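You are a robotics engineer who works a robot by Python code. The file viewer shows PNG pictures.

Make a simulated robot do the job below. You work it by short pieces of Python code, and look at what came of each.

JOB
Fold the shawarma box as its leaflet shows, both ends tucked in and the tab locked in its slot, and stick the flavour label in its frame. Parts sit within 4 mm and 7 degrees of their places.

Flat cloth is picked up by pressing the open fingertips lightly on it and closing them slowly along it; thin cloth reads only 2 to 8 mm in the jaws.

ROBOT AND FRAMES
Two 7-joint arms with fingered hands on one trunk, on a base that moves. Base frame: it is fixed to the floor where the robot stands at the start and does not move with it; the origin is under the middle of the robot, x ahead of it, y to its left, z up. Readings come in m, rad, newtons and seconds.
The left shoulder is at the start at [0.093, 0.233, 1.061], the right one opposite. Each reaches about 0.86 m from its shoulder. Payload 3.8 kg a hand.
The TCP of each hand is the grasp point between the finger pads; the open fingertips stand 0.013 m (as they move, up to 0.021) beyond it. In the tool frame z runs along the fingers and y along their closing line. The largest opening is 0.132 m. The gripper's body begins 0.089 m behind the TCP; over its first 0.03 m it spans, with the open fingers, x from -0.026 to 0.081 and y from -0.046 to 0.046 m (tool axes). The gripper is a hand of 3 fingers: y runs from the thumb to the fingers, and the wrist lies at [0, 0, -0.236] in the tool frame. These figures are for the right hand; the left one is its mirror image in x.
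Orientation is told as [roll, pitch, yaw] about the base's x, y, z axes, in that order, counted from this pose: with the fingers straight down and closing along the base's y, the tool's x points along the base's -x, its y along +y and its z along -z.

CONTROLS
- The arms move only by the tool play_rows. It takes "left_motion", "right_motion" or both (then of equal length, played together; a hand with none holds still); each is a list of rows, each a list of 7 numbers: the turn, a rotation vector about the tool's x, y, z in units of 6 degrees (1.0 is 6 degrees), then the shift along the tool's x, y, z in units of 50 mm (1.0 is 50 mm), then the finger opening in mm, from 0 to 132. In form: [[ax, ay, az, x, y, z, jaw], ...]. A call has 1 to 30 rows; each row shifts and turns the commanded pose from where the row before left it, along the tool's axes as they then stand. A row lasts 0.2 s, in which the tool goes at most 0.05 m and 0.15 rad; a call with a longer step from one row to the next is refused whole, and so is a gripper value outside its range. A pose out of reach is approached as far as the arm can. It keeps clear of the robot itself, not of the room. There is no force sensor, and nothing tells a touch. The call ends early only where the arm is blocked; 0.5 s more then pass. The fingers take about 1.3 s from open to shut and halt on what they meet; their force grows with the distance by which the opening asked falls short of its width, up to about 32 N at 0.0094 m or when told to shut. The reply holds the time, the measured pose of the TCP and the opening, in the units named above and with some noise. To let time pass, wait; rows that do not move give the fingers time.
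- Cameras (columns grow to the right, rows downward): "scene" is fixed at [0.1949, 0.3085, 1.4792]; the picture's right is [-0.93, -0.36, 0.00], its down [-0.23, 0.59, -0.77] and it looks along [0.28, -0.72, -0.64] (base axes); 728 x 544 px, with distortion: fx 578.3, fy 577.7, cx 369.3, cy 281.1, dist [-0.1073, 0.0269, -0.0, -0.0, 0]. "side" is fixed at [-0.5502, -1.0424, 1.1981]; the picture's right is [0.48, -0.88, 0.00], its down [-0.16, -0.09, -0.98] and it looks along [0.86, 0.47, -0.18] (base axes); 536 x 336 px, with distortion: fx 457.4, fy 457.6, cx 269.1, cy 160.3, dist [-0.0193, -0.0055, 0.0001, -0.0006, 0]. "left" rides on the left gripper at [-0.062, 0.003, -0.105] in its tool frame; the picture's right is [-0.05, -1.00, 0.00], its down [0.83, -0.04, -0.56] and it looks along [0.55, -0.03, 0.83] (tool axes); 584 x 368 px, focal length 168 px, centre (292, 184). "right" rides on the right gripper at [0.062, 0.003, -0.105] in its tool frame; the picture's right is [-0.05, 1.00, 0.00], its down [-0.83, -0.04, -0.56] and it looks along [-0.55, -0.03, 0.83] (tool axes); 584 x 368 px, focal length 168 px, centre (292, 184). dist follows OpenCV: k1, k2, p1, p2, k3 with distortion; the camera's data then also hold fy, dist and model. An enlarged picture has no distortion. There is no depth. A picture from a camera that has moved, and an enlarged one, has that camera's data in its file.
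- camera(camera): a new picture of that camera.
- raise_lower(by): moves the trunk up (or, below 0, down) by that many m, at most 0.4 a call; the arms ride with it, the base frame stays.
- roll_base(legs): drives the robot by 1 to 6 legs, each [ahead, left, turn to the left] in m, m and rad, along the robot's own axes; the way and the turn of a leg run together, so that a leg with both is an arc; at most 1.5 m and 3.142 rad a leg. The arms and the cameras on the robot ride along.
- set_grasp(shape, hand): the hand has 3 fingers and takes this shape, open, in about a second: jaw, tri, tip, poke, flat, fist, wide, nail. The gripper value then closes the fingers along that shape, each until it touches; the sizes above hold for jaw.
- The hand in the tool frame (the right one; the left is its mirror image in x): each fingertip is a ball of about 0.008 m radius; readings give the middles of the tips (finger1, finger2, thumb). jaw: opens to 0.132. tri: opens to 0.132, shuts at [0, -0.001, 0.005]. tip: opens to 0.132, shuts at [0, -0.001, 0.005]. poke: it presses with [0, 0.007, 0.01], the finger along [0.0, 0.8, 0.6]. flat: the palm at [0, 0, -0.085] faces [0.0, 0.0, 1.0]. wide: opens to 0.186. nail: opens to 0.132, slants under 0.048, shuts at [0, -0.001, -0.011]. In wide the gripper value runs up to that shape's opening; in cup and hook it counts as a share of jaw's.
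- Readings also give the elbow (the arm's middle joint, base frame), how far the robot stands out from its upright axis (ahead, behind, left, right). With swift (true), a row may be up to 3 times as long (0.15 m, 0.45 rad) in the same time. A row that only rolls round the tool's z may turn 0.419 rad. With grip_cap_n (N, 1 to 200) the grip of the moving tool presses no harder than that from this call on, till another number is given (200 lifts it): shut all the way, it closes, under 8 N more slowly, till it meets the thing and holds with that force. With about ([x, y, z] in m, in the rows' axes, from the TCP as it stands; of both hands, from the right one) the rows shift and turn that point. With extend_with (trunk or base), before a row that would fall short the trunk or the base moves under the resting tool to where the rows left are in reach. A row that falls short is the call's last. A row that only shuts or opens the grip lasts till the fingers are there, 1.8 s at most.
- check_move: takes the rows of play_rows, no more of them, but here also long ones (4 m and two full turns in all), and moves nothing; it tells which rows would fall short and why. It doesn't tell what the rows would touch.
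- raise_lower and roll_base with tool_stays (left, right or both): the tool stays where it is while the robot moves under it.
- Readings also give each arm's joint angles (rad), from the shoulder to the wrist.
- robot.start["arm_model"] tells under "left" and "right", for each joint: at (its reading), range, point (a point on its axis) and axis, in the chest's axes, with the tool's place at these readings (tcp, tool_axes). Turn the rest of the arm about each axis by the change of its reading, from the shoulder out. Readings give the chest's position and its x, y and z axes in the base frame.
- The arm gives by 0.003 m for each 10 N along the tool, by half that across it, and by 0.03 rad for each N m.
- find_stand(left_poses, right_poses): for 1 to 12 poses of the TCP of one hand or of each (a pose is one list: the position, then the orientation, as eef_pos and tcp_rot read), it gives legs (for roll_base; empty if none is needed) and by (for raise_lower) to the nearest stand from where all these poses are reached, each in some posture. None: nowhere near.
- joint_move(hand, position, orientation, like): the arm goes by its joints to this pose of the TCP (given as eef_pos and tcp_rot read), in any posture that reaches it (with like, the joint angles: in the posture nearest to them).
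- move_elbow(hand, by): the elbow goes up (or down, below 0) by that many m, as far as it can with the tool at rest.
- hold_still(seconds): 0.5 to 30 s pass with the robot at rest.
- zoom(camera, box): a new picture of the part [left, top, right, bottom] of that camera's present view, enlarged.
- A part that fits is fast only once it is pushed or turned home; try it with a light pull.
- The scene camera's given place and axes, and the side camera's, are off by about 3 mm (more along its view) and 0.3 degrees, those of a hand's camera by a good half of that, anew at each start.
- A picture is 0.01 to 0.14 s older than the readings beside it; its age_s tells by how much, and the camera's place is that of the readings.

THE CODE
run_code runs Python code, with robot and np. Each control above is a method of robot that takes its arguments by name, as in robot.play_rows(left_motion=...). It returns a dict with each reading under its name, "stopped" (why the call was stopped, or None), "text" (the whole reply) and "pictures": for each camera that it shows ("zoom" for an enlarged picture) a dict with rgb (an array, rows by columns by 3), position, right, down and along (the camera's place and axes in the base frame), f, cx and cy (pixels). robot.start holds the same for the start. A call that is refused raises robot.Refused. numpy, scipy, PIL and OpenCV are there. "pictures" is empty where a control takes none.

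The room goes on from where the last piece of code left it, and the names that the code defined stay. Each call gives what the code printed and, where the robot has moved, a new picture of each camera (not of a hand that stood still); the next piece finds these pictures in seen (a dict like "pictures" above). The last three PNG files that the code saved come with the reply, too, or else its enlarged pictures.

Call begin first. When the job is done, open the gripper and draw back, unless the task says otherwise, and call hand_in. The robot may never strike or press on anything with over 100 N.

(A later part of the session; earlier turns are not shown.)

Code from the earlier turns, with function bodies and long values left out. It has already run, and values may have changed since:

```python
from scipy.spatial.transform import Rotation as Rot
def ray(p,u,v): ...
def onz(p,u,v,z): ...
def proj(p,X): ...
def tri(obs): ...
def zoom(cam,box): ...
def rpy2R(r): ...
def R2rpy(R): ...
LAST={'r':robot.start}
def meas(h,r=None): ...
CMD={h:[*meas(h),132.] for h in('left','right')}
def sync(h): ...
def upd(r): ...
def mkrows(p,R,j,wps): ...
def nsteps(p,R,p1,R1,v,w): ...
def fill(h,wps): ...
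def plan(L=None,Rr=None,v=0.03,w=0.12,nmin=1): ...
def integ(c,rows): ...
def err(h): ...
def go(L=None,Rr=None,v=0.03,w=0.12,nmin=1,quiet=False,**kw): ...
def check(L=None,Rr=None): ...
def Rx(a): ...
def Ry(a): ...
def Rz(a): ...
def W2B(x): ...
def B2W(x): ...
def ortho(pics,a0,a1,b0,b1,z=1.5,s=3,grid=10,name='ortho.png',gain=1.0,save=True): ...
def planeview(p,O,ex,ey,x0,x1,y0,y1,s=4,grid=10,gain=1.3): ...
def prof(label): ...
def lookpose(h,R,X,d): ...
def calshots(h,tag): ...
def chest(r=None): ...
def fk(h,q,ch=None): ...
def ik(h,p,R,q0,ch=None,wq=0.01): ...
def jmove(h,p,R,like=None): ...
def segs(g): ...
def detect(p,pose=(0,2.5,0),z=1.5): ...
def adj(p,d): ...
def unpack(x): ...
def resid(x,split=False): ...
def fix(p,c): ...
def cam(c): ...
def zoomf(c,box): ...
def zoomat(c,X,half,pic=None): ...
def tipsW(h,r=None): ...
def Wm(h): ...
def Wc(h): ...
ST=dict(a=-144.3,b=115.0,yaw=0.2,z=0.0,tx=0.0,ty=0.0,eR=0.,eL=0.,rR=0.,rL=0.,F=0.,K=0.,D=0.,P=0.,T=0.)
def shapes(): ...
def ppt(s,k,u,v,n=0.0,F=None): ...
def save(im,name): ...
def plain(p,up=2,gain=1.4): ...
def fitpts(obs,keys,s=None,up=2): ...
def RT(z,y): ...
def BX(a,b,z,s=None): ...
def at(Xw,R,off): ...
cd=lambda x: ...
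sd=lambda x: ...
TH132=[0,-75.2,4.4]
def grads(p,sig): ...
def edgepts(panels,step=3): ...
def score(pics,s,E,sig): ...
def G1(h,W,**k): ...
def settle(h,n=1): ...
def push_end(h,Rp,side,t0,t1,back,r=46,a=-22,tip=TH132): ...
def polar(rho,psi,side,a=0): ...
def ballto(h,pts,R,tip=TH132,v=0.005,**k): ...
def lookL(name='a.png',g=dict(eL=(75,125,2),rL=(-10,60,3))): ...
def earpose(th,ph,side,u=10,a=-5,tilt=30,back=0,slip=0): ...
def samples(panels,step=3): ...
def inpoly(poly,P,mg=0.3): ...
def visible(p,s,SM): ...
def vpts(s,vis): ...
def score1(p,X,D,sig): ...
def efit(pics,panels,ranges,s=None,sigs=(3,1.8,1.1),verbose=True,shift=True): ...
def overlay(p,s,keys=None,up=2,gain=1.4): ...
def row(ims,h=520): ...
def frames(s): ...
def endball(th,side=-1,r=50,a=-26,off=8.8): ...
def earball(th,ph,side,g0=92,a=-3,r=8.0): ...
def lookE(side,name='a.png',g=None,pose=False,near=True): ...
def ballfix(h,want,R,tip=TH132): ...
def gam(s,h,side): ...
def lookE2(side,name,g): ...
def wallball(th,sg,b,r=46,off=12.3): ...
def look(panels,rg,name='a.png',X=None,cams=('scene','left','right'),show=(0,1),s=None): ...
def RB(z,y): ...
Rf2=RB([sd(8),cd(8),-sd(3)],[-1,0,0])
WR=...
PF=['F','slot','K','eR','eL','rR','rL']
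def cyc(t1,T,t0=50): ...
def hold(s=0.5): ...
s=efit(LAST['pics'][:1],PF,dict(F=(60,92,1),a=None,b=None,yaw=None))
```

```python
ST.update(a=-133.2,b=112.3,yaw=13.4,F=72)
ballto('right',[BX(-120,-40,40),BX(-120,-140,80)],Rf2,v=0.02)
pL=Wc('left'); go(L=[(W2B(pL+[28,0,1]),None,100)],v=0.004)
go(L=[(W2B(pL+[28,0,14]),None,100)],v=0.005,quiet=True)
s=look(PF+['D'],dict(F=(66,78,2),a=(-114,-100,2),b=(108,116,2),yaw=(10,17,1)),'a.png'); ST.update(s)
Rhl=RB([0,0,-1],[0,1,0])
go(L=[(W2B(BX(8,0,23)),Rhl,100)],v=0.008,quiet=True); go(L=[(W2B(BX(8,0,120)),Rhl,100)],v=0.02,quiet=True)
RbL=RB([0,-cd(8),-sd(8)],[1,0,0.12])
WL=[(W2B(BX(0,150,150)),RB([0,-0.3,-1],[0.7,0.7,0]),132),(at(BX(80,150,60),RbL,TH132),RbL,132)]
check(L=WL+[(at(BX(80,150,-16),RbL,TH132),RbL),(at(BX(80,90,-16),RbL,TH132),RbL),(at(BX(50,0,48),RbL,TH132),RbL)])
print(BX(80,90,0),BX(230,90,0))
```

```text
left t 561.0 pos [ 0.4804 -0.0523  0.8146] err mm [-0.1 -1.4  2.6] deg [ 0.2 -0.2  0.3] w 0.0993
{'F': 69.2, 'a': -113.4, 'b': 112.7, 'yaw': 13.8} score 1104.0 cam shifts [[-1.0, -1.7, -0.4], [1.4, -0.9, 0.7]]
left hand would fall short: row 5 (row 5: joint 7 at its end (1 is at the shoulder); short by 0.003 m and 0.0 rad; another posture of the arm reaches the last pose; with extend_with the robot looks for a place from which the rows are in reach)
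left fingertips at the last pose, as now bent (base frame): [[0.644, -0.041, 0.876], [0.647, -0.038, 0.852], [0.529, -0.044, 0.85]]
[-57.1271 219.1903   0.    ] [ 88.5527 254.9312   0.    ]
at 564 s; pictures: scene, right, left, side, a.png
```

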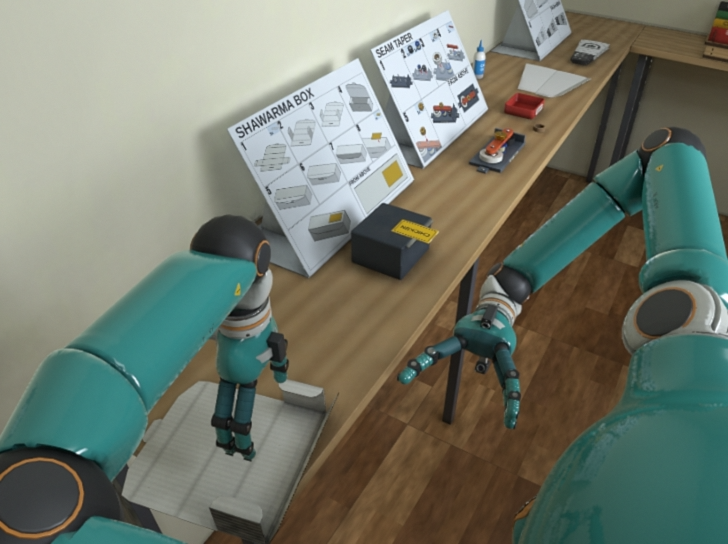

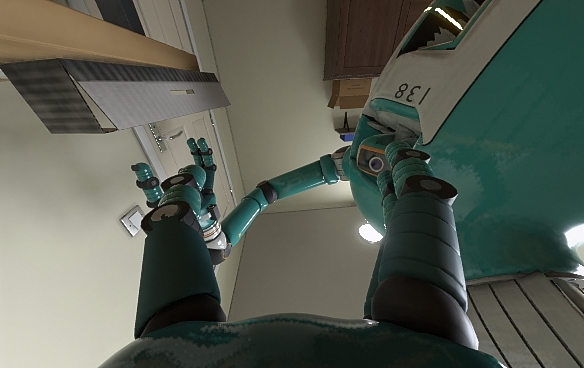

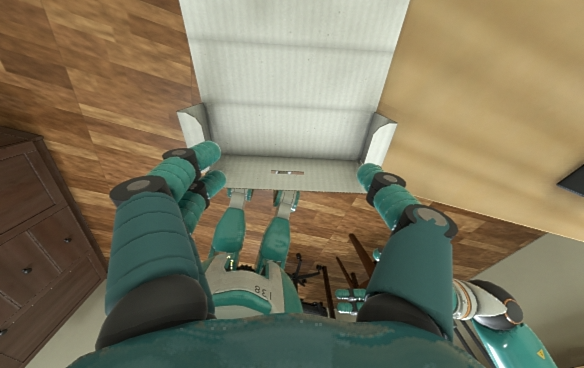

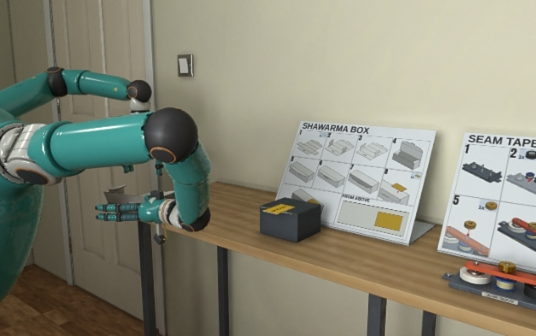

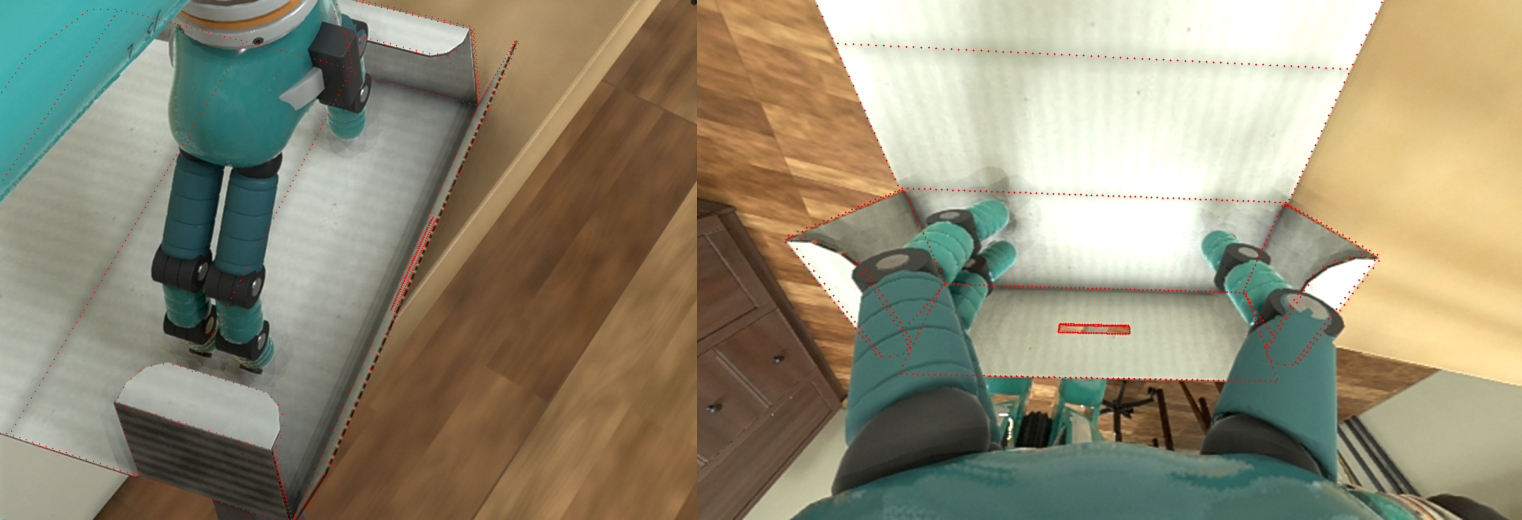

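```python
def track(h,wps,q=None,verbose=True):
    q=np.array(LAST['r'][h+'_joint angles']) if q is None else q; p,R=CMD[h][:2]
    for w in fill(h,wps):
        rv=Rot.from_matrix(R.T@w[1]).as_rotvec(); n=nsteps(p,R,w[0],w[1],0.06,0.25)
        for t in np.arange(1,n+1)/n: q,e=ik(h,p+(w[0]-p)*t,R@Rot.from_rotvec(rv*t).as_matrix(),q)
        p,R=w[:2]
        if verbose: print(q.round(2),round(e,3),'elbow',B2W(fk(h,q)[2][3]).round(),'wrist',B2W(fk(h,q)[2][5]).round())
    return q
for tilt,yw in((8,8),(22,8),(22,0)):
    RbL=RB([-sd(yw)*0+sd(0),-cd(tilt),-sd(tilt)],[1,0,0.12]) if yw==0 else RB([-sd(yw),-cd(tilt),-sd(tilt)],[1,0,0.12])
    WL=[(W2B(BX(0,150,150)),RB([0,-0.3,-1],[0.7,0.7,0]),132),(at(BX(80,150,60),RbL,TH132),RbL,132),(at(BX(80,150,-16),RbL,TH132),RbL),(at(BX(80,90,-16),RbL,TH132),RbL),(at(BX(50,0,48),RbL,TH132),RbL)]
    print(tilt,yw); track('left',WL); check(L=WL)
```

```text
8 8
[ 2.27  1.43 -1.43  2.09 -1.16  1.28 -0.99] 0.0 elbow [-311.  585.  367.] wrist [-165.  324.  376.]
[ 1.07  0.79 -0.08  1.22 -1.02  1.4  -3.  ] 0.0 elbow [-317.  533.   60.] wrist [-21. 521. 101.]
[ 1.05  0.42  0.4   1.16 -1.57  1.7  -3.  ] 0.148 elbow [-321.  446.    2.] wrist [-32. 517.  37.]
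[ 1.08  0.37  0.29  1.15 -1.57  1.58 -3.  ] 0.121 elbow [-311.  425.    4.] wrist [-16. 460.  35.]
[ 1.14  0.25  0.2   1.32 -1.65  1.48 -2.84] 0.0 elbow [-301.  380.    4.] wrist [-14. 368.  89.]
left hand would fall short: row 5, 6 (row 5: joint 7 at its end (1 is at the shoulder); short by 0.027 m and 0.017 rad; another posture of the arm reaches the last pose; with extend_with the robot looks for a place from which the rows are in reach)
left fingertips at the last pose, as now bent (base frame): [[0.644, -0.059, 0.874], [0.646, -0.057, 0.85], [0.529, -0.046, 0.85]]
22 8
[ 2.27  1.43 -1.43  2.09 -1.16  1.28 -0.99] 0.0 elbow [-311.  585.  367.] wrist [-165.  324.  376.]
[ 1.28  1.14 -0.66  1.31 -0.72  1.15 -3.  ] 0.0 elbow [-305.  587.  158.] wrist [-17. 505. 153.]
[ 1.09  0.83 -0.25  1.18 -1.14  1.35 -3.  ] 0.0 elbow [-314.  538.   68.] wrist [-17. 505.  77.]
[ 1.16  0.74 -0.31  1.18 -1.21  1.28 -2.94] 0.0 elbow [-295.  509.   64.] wrist [ -3. 447.  77.]
[ 1.26  0.69 -0.39  1.38 -1.32  1.14 -2.65] 0.0 elbow [-271.  483.   75.] wrist [-10. 353. 141.]
every row is in reach
left fingertips at the last pose, as now bent (base frame): [[0.644, -0.064, 0.867], [0.646, -0.056, 0.844], [0.529, -0.046, 0.849]]
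22 0
[ 2.27  1.43 -1.43  2.09 -1.16  1.28 -0.99] 0.0 elbow [-311.  585.  367.] wrist [-165.  324.  376.]
[ 1.22  1.27 -0.72  1.49 -0.66  0.91 -3.  ] 0.0 elbow [-331.  614.  178.] wrist [-51. 509. 158.]
[ 1.02  1.01 -0.43  1.37 -0.96  1.04 -3.  ] 0.0 elbow [-341.  583.   93.] wrist [-51. 509.  82.]
[ 1.11  0.93 -0.51  1.38 -1.04  0.96 -2.92] 0.0 elbow [-316.  557.   87.] wrist [-37. 451.  82.]
[ 1.27  0.91 -0.64  1.57 -1.22  0.8  -2.56] 0.0 elbow [-281.  535.  110.] wrist [-45. 356. 146.]
every row is in reach
left fingertips at the last pose, as now bent (base frame): [[0.645, -0.047, 0.873], [0.647, -0.039, 0.851], [0.529, -0.044, 0.85]]
at 564 s; pictures: scene, side
```

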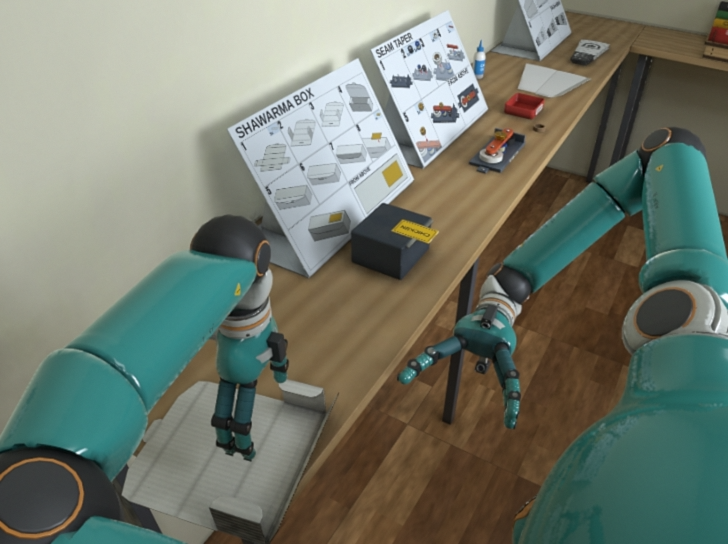

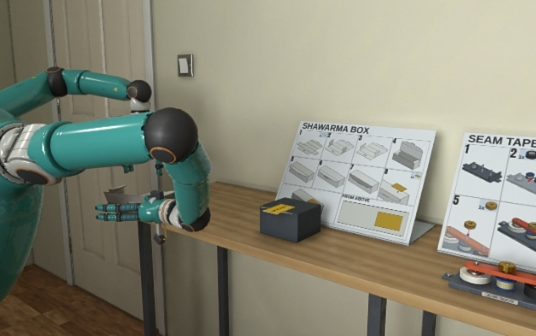

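```python
RbL=RB([-sd(4),-cd(10),-sd(10)],[1,0,0.12])
Rmid=RB([0.6,-0.3,-0.6],[0.5,0.85,0])
go(L=[(W2B(BX(0,150,150)),RB([0,-0.1,-1],[0,1,0]),132),(W2B(BX(60,330,170)),Rmid,132)])
q=np.array(LAST['r']['left_joint angles']); print(q)
pT=W2B(BX(120,300,120))
q1,e=ik('left',pT,RbL,np.array([1.5,1.4,-1.0,1.6,2.2,-1.2,0.0])); print(q1,e)
for t in np.linspace(0,1,9): pp,T,pts=fk('left',q+(q1-q)*t); print(B2W(pp).round(),B2W(pts[3]).round(),B2W(pts[5]).round())
```

```text
left t 567.6 pos [0.5004 0.2841 0.9705] err mm [-1.6 -1.8  0.5] deg [-0.1 -0.5 -0. ] w 0.132
[ 2.313  2.227 -1.648  2.506 -1.822  0.853 -0.888]
[ 0.8462  1.4509 -0.3747  1.3607  2.8623 -1.3088 -0.1533] 0.00011789830009025687
[-134.  445.  170.] [-545.  666.  322.] [-307.  484.  326.]
[-125.  371.  195.] [-516.  664.  340.] [-269.  496.  334.]
[-78. 340. 263.] [-485.  661.  347.] [-229.  505.  336.]
[ -1. 375. 312.] [-453.  658.  342.] [-191.  515.  331.]
[ 67. 454. 289.] [-426.  656.  326.] [-156.  528.  317.]
[ 85. 516. 193.] [-406.  656.  300.] [-127.  548.  293.]
[ 44. 511.  88.] [-394.  655.  267.] [-106.  576.  259.]
[-21. 456.  56.] [-394.  656.  230.] [-98. 614. 214.]
[-68. 433. 120.] [-405.  657.  191.] [-108.  662.  161.]
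at 568 s; pictures: scene, left, side
```

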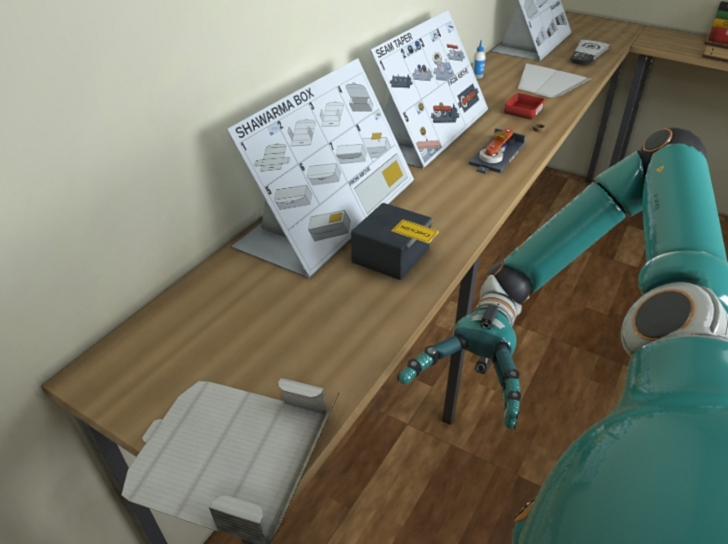

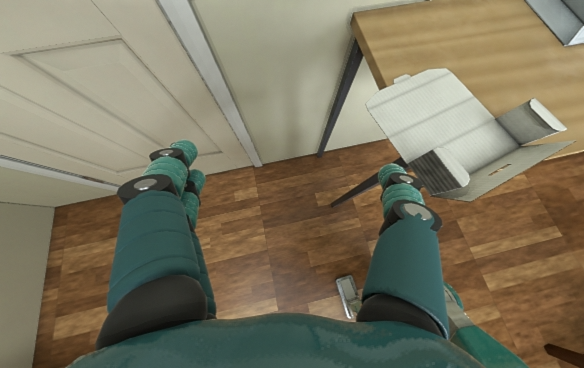

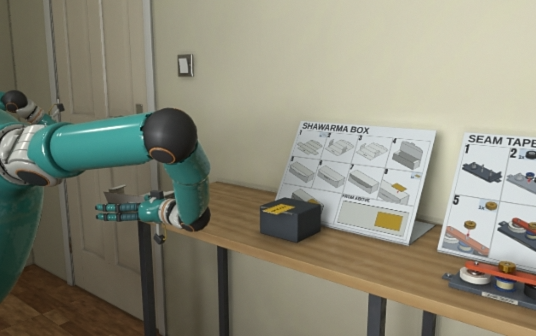

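```python
RbL=RB([-sd(4),-cd(4),-sd(3)],[1,0,0.12])
Rside=lambda roll: RbL@Rz(roll)
P0=W2B(BX(140,260,40))
for sgn in(1,-1):
    WL=[(W2B(BX(60,330,150)),RB([0.3,-0.6,-0.6],[-0.7,0.3,-0.7]),132),(P0,Rside(180)),(P0,Rside(180+sgn*60)),(P0,Rside(180+sgn*120)),(P0,RbL),(at(BX(80,150,-16),RbL,TH132),RbL),(at(BX(80,90,-16),RbL,TH132),RbL),(at(BX(50,0,48),RbL,TH132),RbL)]
    print(sgn); track('left',WL); check(L=WL)
```

```text
1
[ 2.33  2.2  -1.83  2.13 -0.9   0.8  -0.2 ] 0.0 elbow [-534.  668.  318.] wrist [-248.  582.  308.]
[ 1.72  1.37 -1.98  1.18  0.56  1.41 -0.86] 0.0 elbow [-307.  606.  244.] wrist [-80. 631.  52.]
[ 1.61  1.39 -1.79  1.18  0.47  1.37 -1.85] 0.0 elbow [-317.  613.  233.] wrist [-79. 631.  52.]
[ 1.5   1.39 -1.6   1.18  0.37  1.35 -2.84] 0.0 elbow [-326.  619.  221.] wrist [-79. 631.  52.]
[ 0.99  0.53  0.64  1.17 -1.43  1.89 -3.  ] 0.001 elbow [-339.  489.    5.] wrist [-80. 631.  52.]
[ 1.01  0.36  0.5   1.21 -1.57  1.69 -3.  ] 0.158 elbow [-333.  433.  -15.] wrist [-50. 523.  19.]
[ 1.03  0.32  0.37  1.21 -1.57  1.56 -3.  ] 0.139 elbow [-327.  415.  -15.] wrist [-34. 466.  18.]
[ 1.09  0.19  0.28  1.39 -1.66  1.45 -2.86] 0.0 elbow [-319.  367.  -15.] wrist [-32. 374.  69.]
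left hand would fall short: row 12, 13, 14 (row 12: joint 6, 7 at its end (1 is at the shoulder); short by 0.1 m and 0.0 rad; another posture of the arm reaches the last pose; with extend_with the robot looks for a place from which the rows are in reach)
left fingertips at the last pose, as now bent (base frame): [[0.66, -0.048, 0.878], [0.663, -0.048, 0.854], [0.514, -0.045, 0.848]]
-1
[ 2.33  2.2  -1.83  2.13 -0.9   0.8  -0.2 ] 0.0 elbow [-534.  668.  318.] wrist [-248.  582.  308.]
[ 1.72  1.37 -1.98  1.18  0.56  1.41 -0.86] 0.0 elbow [-307.  606.  244.] wrist [-80. 631.  52.]
[ 1.82  1.34 -2.16  1.17  0.66  1.45  0.13] 0.0 elbow [-297.  597.  255.] wrist [-80. 631.  52.]
[ 1.9   1.3  -2.34  1.17  0.76  1.49  1.12] 0.0 elbow [-286.  586.  264.] wrist [-79. 631.  52.]
[ 1.98  1.24 -2.5   1.16  0.87  1.55  2.12] 0.0 elbow [-274.  574.  272.] wrist [-79. 631.  52.]
[ 1.9   1.01 -2.41  1.1   0.99  1.39  2.08] 0.0 elbow [-232.  519.  233.] wrist [-39. 527.   5.]
[ 1.93  0.92 -2.37  1.12  1.04  1.29  2.06] 0.0 elbow [-218.  493.  232.] wrist [-24. 468.   5.]
[ 2.12  0.91 -2.32  1.4   1.13  1.04  2.  ] 0.0 elbow [-211.  473.  287.] wrist [-32. 374.  69.]
every row is in reach
left fingertips at the last pose, as now bent (base frame): [[0.66, -0.048, 0.878], [0.663, -0.048, 0.854], [0.514, -0.045, 0.848]]
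at 568 s; pictures: scene, side
```

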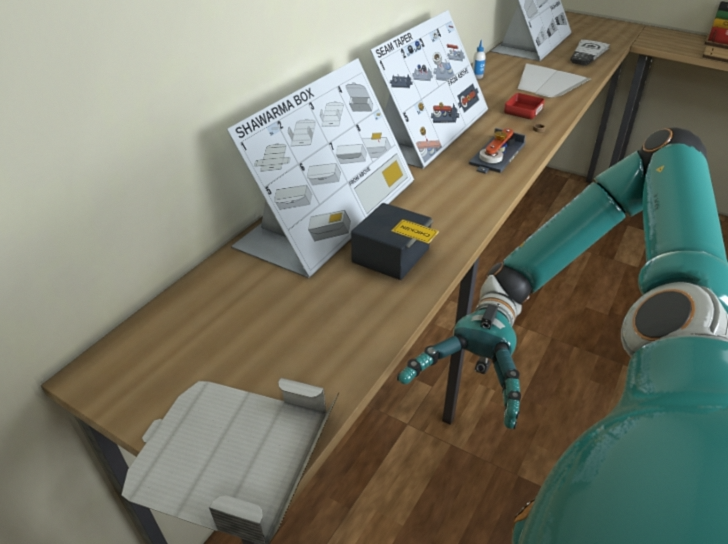

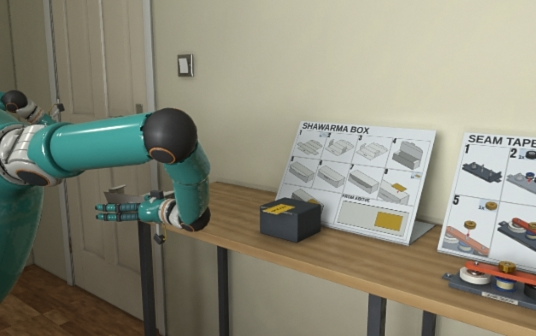

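```python
WL=[(W2B(BX(60,330,150)),RB([0.3,-0.6,-0.6],[-0.7,0.3,-0.7]),132),(P0,Rside(180)),(P0,Rside(120)),(P0,Rside(60)),(P0,RbL),(at(BX(80,150,30),RbL,TH132),RbL)]
go(L=WL); print(LAST['r']['left_joint angles'])
Rhr=RB([0,0,-1],[0,1,0.008])
WR=[(W2B(BX(-150,-150,160)),RB([0,0.3,-1],[-1,0.3,0]),100),(W2B(BX(-20,-20,140)),Rhr,100),(W2B(BX(-6,0,110)),Rhr,100)]
track('right',WR); check(Rr=WR+[(W2B(BX(-6,0,11)),Rhr,100)])
```

```text
left t 580.5 pos [0.6071 0.1087 0.8382] err mm [-1.5 -2.6 -0.7] deg [-0.3 -0.4 -0.2] w 0.132
[1.834, 1.18, -2.054, 1.22, 0.705, 1.218, 2.22]
[ 2.02  1.6  -1.1   2.22 -1.    1.46  1.17] 0.0 elbow [-358. -389.  341.] wrist [-207. -135.  386.]
[ 2.32  0.86 -1.41  1.73 -1.24  1.57  2.69] 0.0 elbow [-216. -197.  368.] wrist [-128.   88.  376.]
[ 2.28  0.78 -1.44  1.67 -1.29  1.52  2.7 ] 0.0 elbow [-206. -175.  353.] wrist [-119.  111.  346.]
every row is in reach
right fingertips at the last pose, as now bent (base frame): [[0.441, 0.026, 0.807], [0.465, 0.028, 0.807], [0.463, -0.122, 0.809]]
at 580 s; pictures: scene, left, side
```

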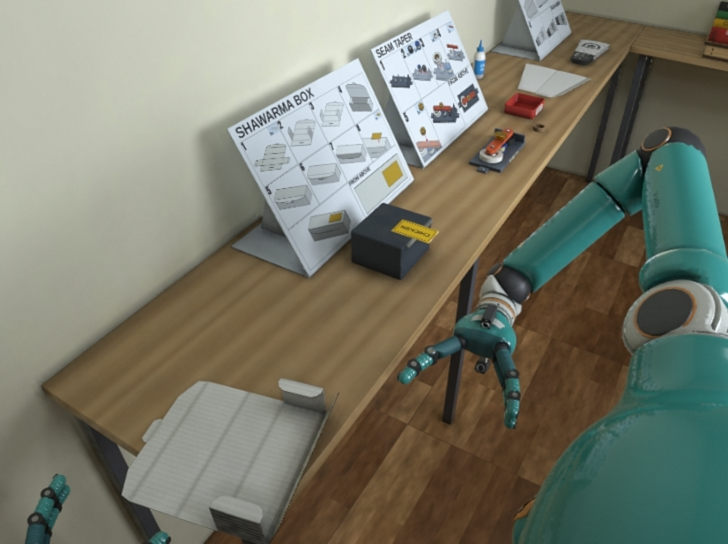

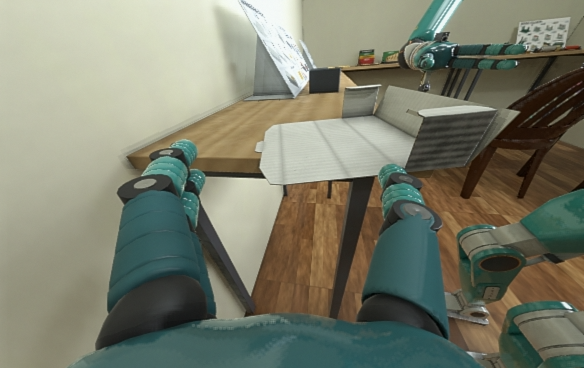

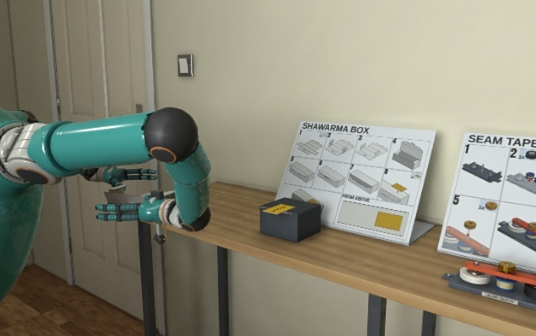

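```python
go(Rr=WR+[(W2B(BX(-6,0,24)),Rhr,100)],v=0.02); settle('right'); print(tipsW('right'))
go(Rr=[(W2B(BX(-6,0,11)),Rhr,100)],v=0.004)
ballto('left',[BX(82,150,-16)],RbL,v=0.012); settle('left')
ballto('left',[BX(82,88,-16)]+[wallball(t,1,88,r=48,off=10.5) for t in np.linspace(0,40,9)],RbL,v=0.006); hold()
PK=['F','K','D','P','T','eR','eL','rR','rL']
s=look(PK,dict(K=(25,50,2),D=(-9,10,3),a=None,b=None,yaw=None)); ST.update(s)
```

```text
right t 586.7 pos [ 0.4587 -0.0456  0.8244] err mm [0.8 2.1 0.4] deg [0.3 0.2 0.2] w 0.0996
[[-144.3366  163.1066   20.6559]
 [-121.9486  168.7972   20.9786]
 [-104.6351   52.3236   21.136 ]]
right t 588.6 pos [ 0.4577 -0.0488  0.8162] err mm [-0.2 -1.1  5.2] deg [ 0.2 -0.1  0.3] w 0.0997
{'K': 33.7, 'D': 6.6, 'a': -113.5, 'b': 113.0, 'yaw': 13.9} score 1153.6 cam shifts [[-0.9, 1.9, 0.0], [0.5, -0.6, -1.0]]
at 596 s; pictures: scene, right, left, side, a.png
```

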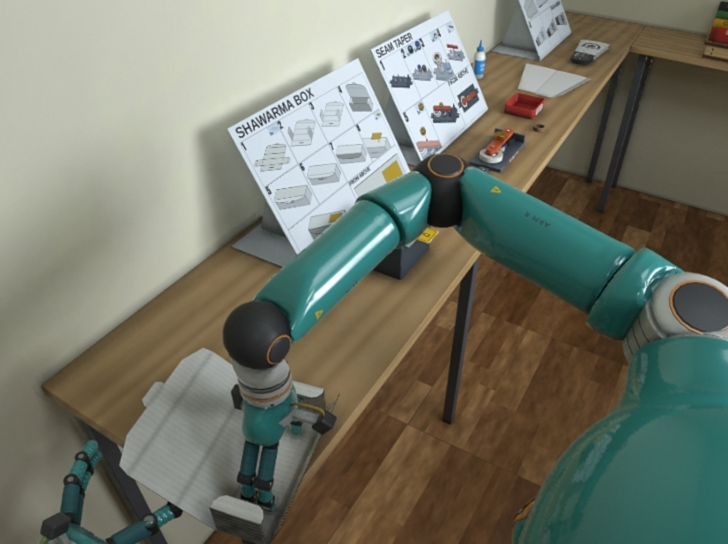

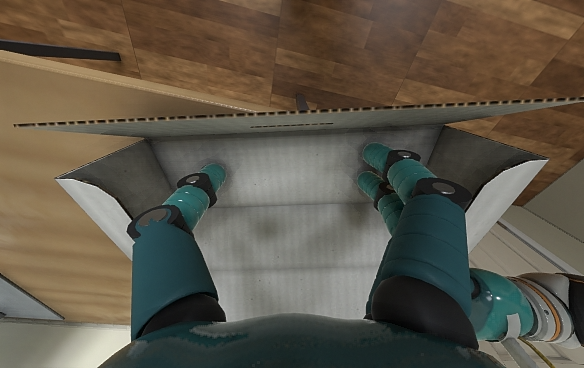

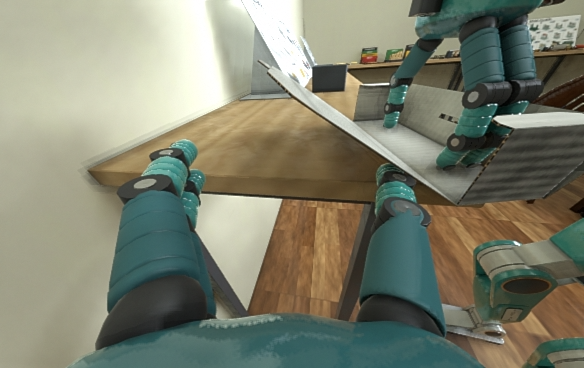

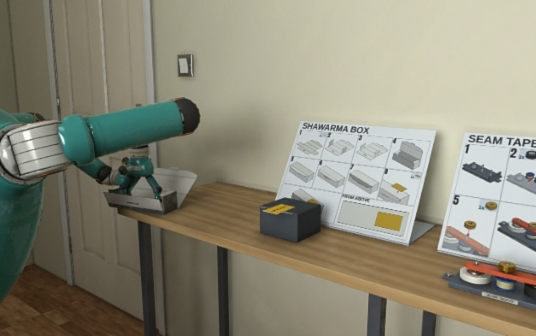

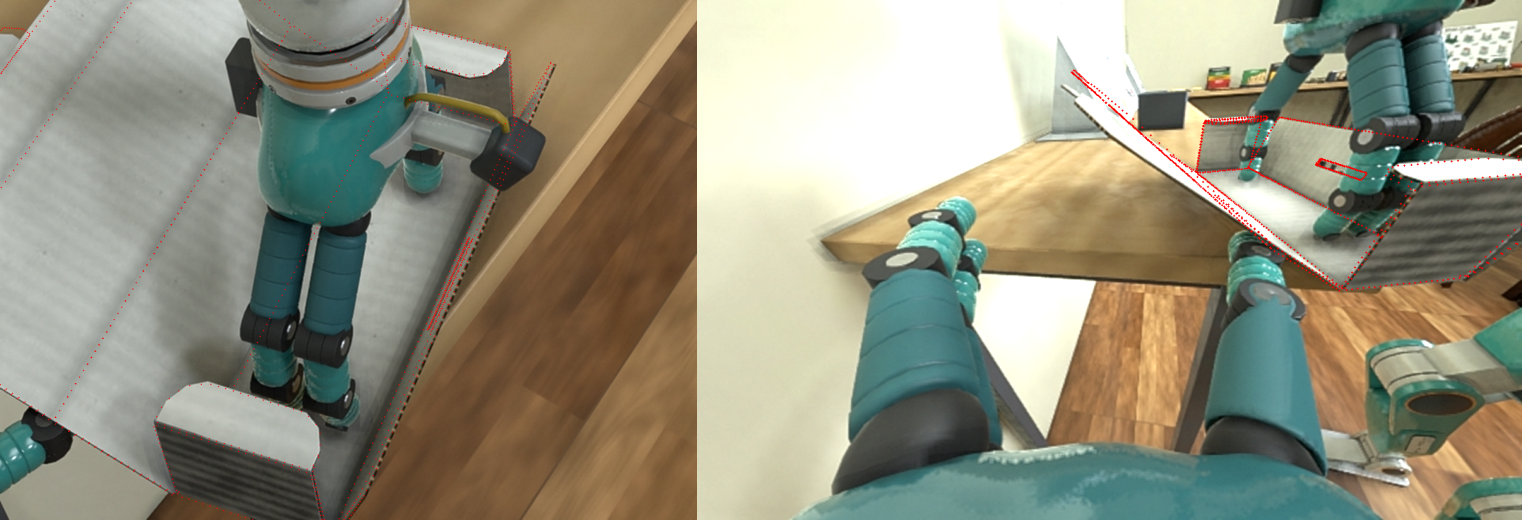

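```python
ST.update(D=0)
ballto('left',[wallball(t,1,88,r=48,off=10.5) for t in np.linspace(44,53,3)],RbL,v=0.004); hold(20)
s=look(PK,dict(K=(38,56,2),a=None,b=None,yaw=None),'a.png'); ST.update(s)
ballto('left',[wallball(t,1,88,r=48,off=10.5) for t in np.linspace(48,27,5)],RbL,v=0.005); hold()
s=look(PK,dict(K=(20,46,2),D=None),'b.png'); ST.update(s); print(tipsW('left'))
```

```text
{'K': 48.3, 'a': -112.8, 'b': 114.9, 'yaw': 16.2} score 1247.9 cam shifts [[-1.1, 0.9, -0.2], [0.2, -0.3, 0.9]]
{'K': 30.0, 'D': 3.8} score 1301.3 cam shifts [[-0.2, 0.1, 0.2], [0.0, -0.4, 1.0]]
[[ 87.0602 245.6921  40.8193]
 [ 89.8035 246.1929  17.5542]
 [-57.6713 223.8016  11.5573]]
at 620 s; pictures: scene, left, side, a.png, b.png
```

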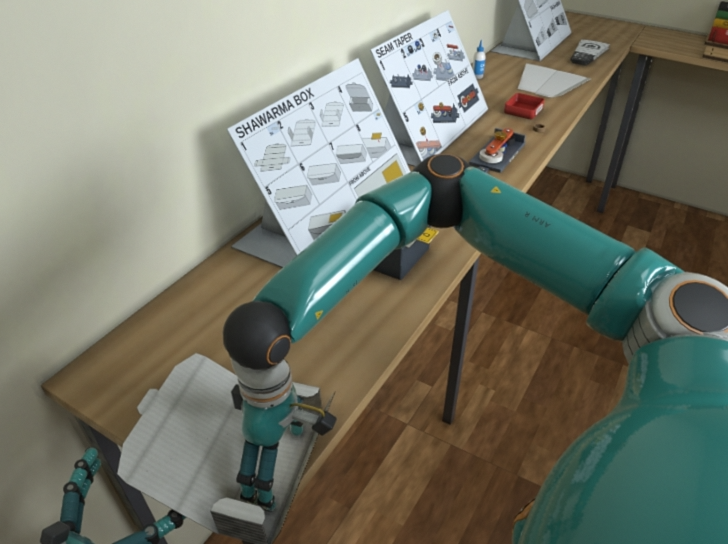

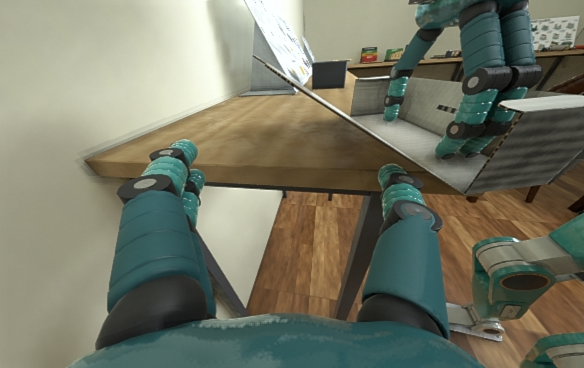

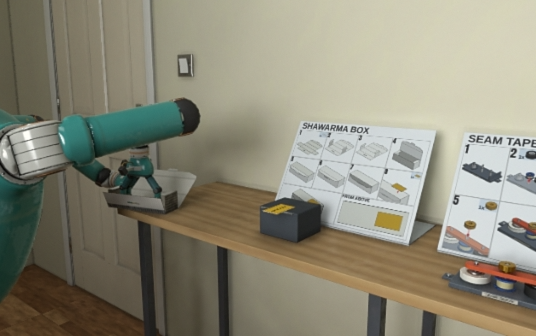

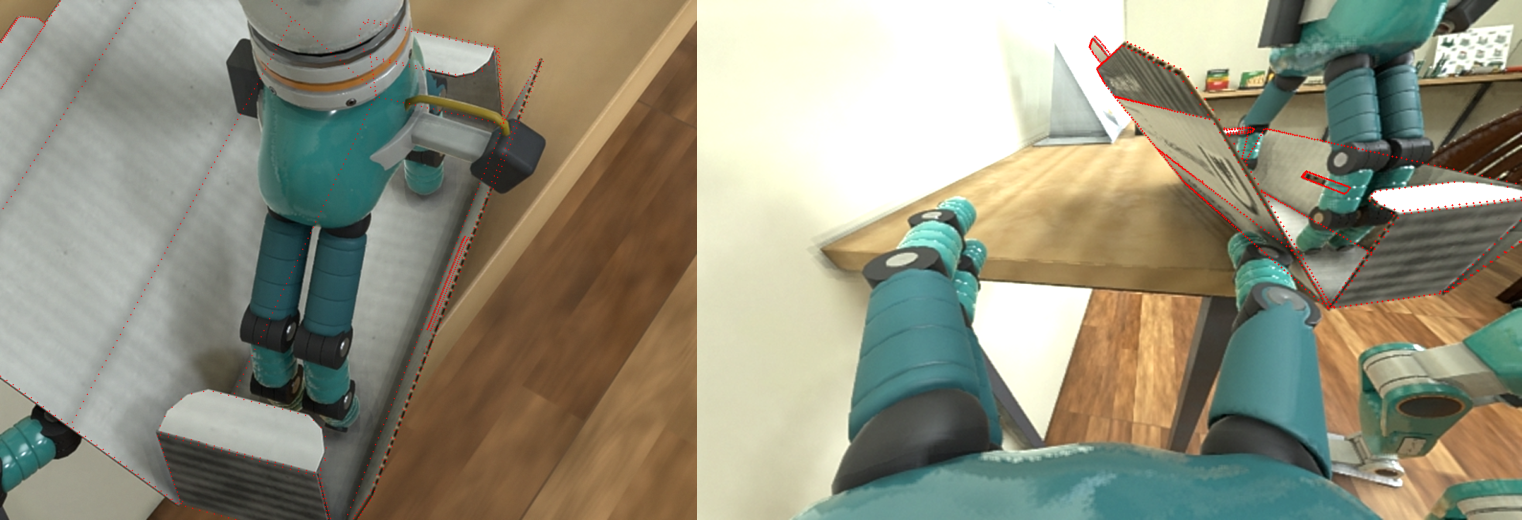

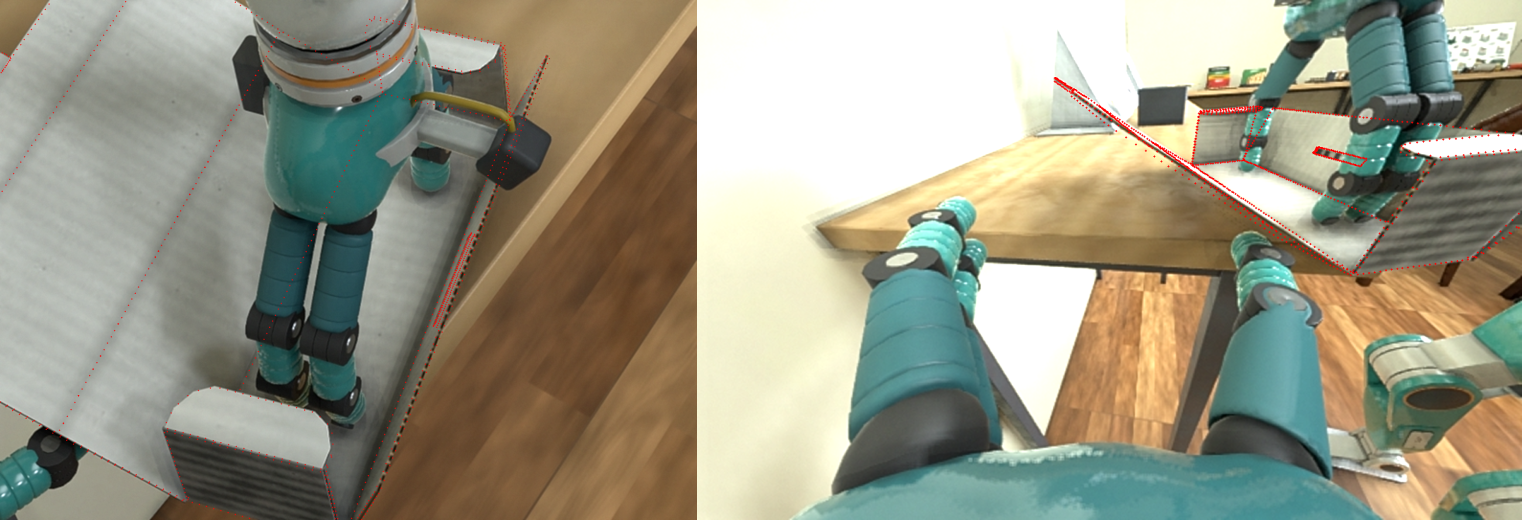

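```python
ST.update(K=32,D=0)
RbL=RB([-sd(4),-cd(4),-sd(3)],[1,0,0.12])
ballto('left',[BX(85,88,18),BX(85,5,18)],RbL,v=0.012); hold(); print(tipsW('left'))
ballto('left',[wallball(t,1,5,r=49,off=11) for t in np.linspace(33,68,8)],RbL,v=0.005); hold()
s=look(PK,dict(K=(56,76,2),a=None,b=None,yaw=None),'a.png'); ST.update(s)
```

```text
[[112.8378 173.0594  45.7536]
 [115.5974 173.7015  22.4939]
 [-30.7682 144.9999  16.2134]]
{'K': 64.4, 'a': -113.4, 'b': 115.0, 'yaw': 15.8} score 902.4 cam shifts [[-1.8, 0.9, 1.1], [0.8, -0.4, 0.1]]
at 625 s; pictures: scene, left, side, a.png
```

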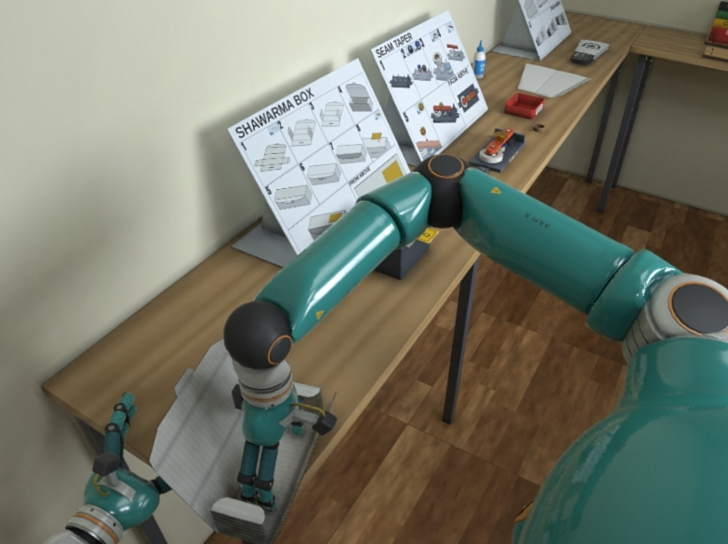

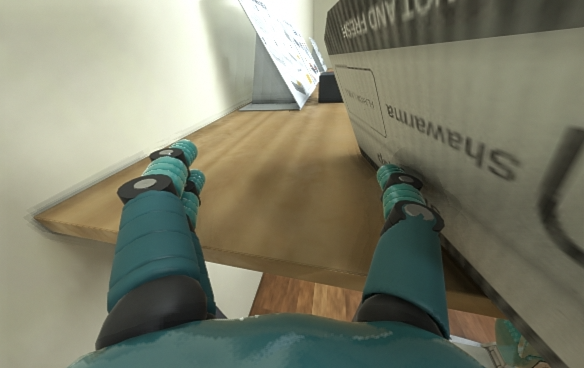

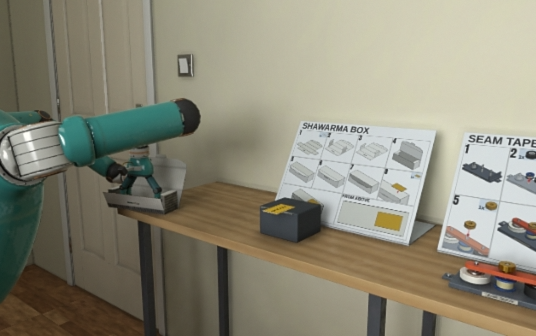

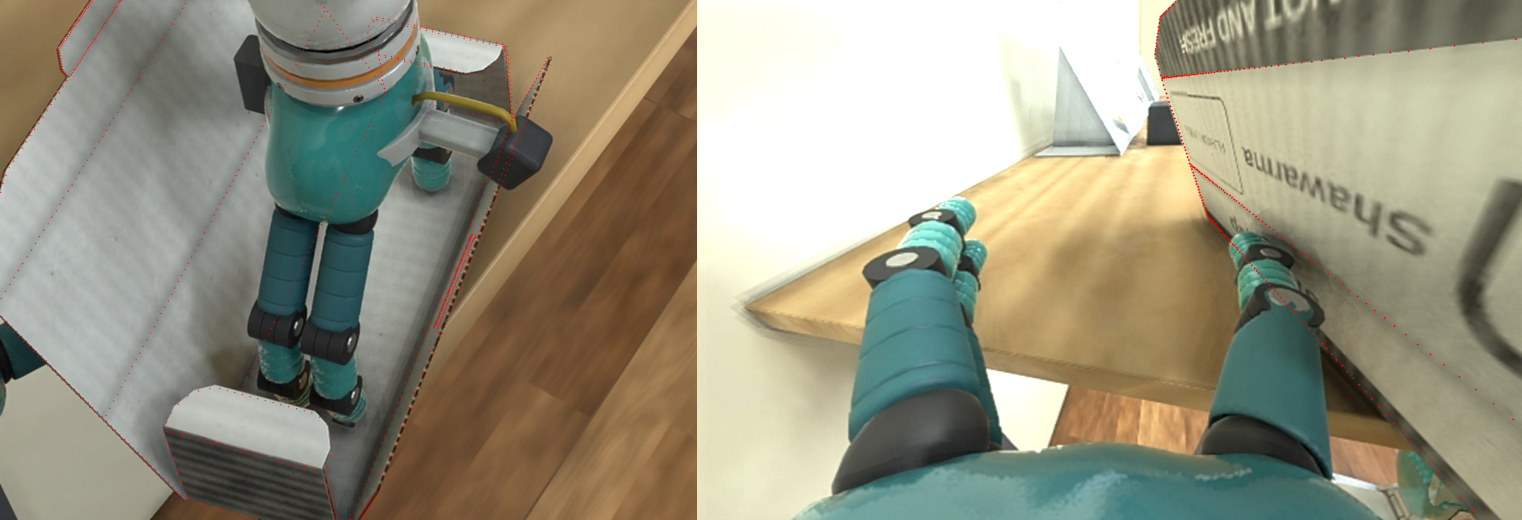

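```python
ballto('left',[wallball(t,1,5,r=49,off=11) for t in np.linspace(72,86,4)],RbL,v=0.004); hold(1)
s=look(PK,dict(K=(74,92,2),D=None,a=None,b=None,yaw=None),'a.png',cams=('scene','side','left','right')); ST.update(s)
hold(25)
ballto('left',[wallball(t,1,5,r=49,off=11) for t in np.linspace(80,50,6)],RbL,v=0.006); hold()
s=look(PK,dict(K=(54,76,2),D=None,a=None,b=None,yaw=None),'b.png',cams=('scene','side','left','right')); ST.update(s)
```

```text
{'K': 79.9, 'D': 0.1, 'a': -116.7, 'b': 114.1, 'yaw': 13.2} score 1304.6 cam shifts [[-0.6, 1.5, 0.2], [0.9, -0.6, 0.0]]
{'K': 57.0, 'D': -0.1, 'a': -118.5, 'b': 114.1, 'yaw': 11.9} score 1331.3 cam shifts [[-1.2, 0.6, 0.9], [1.1, -0.5, -0.8]]
at 655 s; pictures: scene, left, side, a.png, b.png
```

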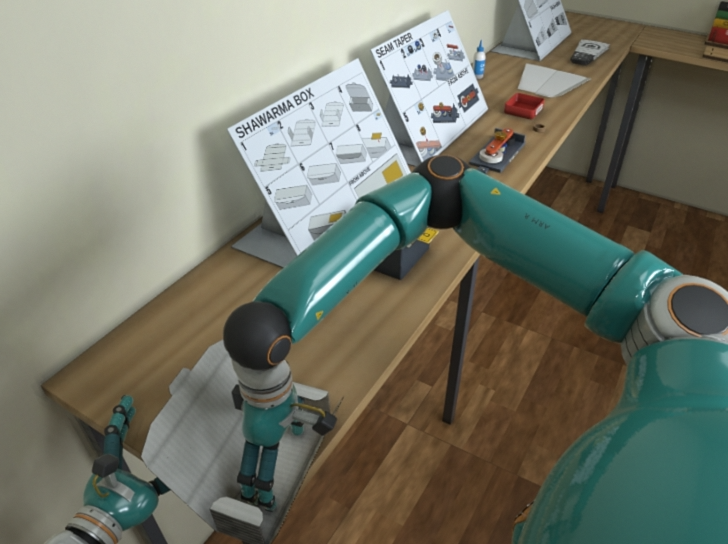

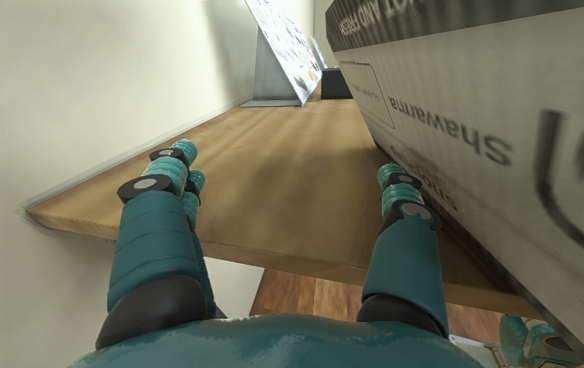

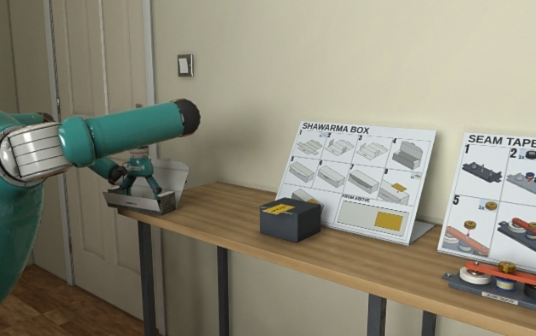

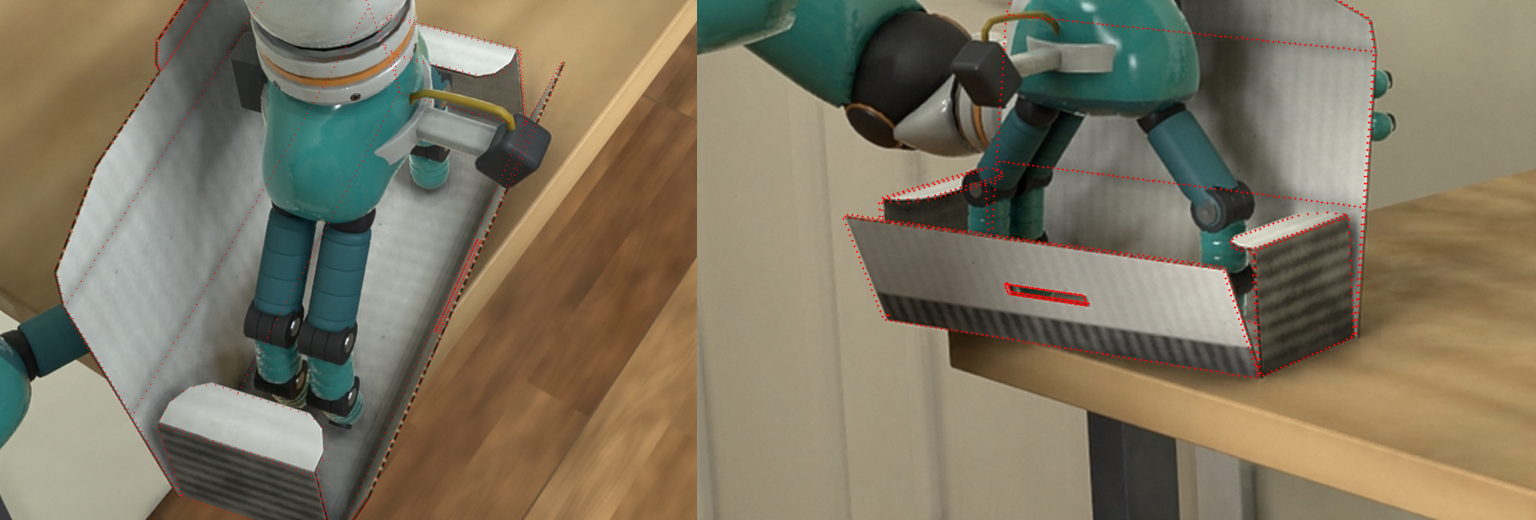

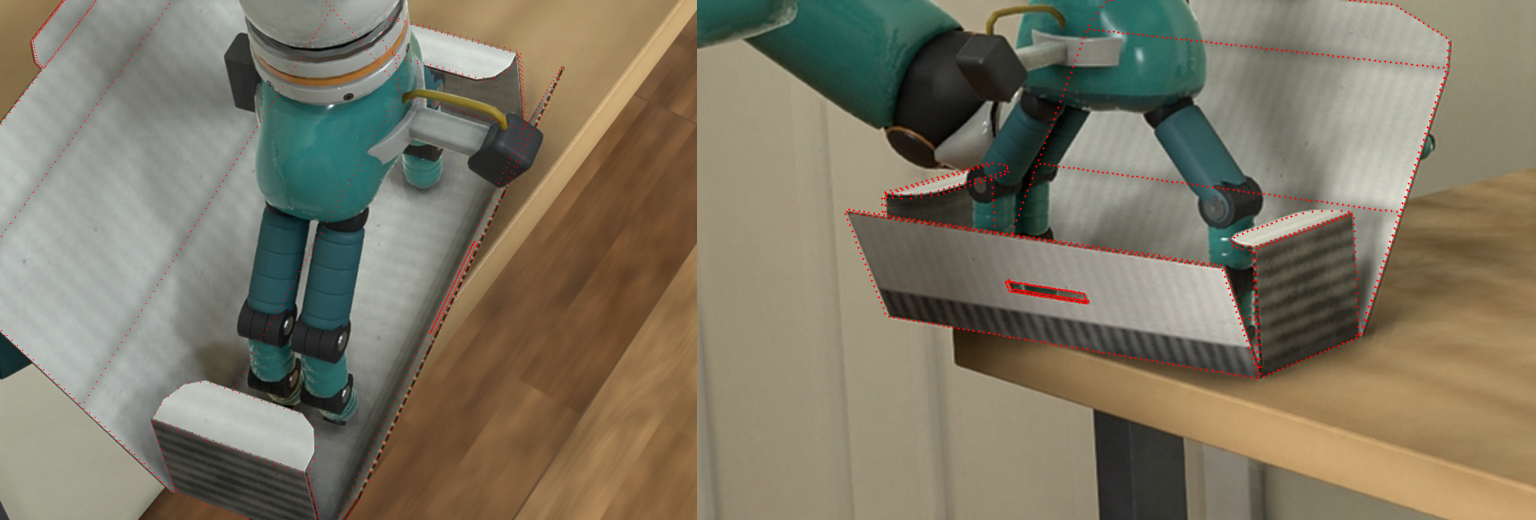

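```python
ballto('left',[BX(92,5,34),BX(92,135,30)],RbL,v=0.015)
def Rg(rho=4,tilt=2): return RB([0,-cd(tilt),-sd(tilt)],[cd(rho),0,sd(rho)])
TM=[0,0,4.5]
go(L=[(at(BX(10,140,23.5),Rg(),TM),Rg(),132)],v=0.02); settle('left')
pl=cam('left'); s=look(PK+['slot'],dict(K=None,F=None,eL=None,rL=None,a=None,b=None,yaw=None),'a.png',cams=('scene','left','side','right')); ST.update(s)
go(L=[(at(BX(10,96,23.5),Rg(),TM),Rg(),132)],v=0.008); print(tipsW('left'))
```

```text
left t 659.8 pos [0.4658 0.0992 0.8224] err mm [ 1.6 -0.5 -1.3] deg [0.1 0.2 0.4] w 0.132
{'K': 57.1, 'F': 68.7, 'eL': 90.1, 'rL': 89.0, 'a': -118.2, 'b': 114.0, 'yaw': 12.0} score 1648.1 cam shifts [[-0.8, -1.8, -0.1], [1.0, -0.6, -0.9]]
left t 662.5 pos [0.4653 0.055  0.8238] err mm [-0.7 -0.6  0.1] deg [0.2 0.1 0.3] w 0.132
[[ -57.2058  223.5855   40.4967]
 [ -55.3894  223.6547   17.1357]
 [-202.306   194.1956   18.3463]]
at 662 s; pictures: scene, left, side, a.png
```

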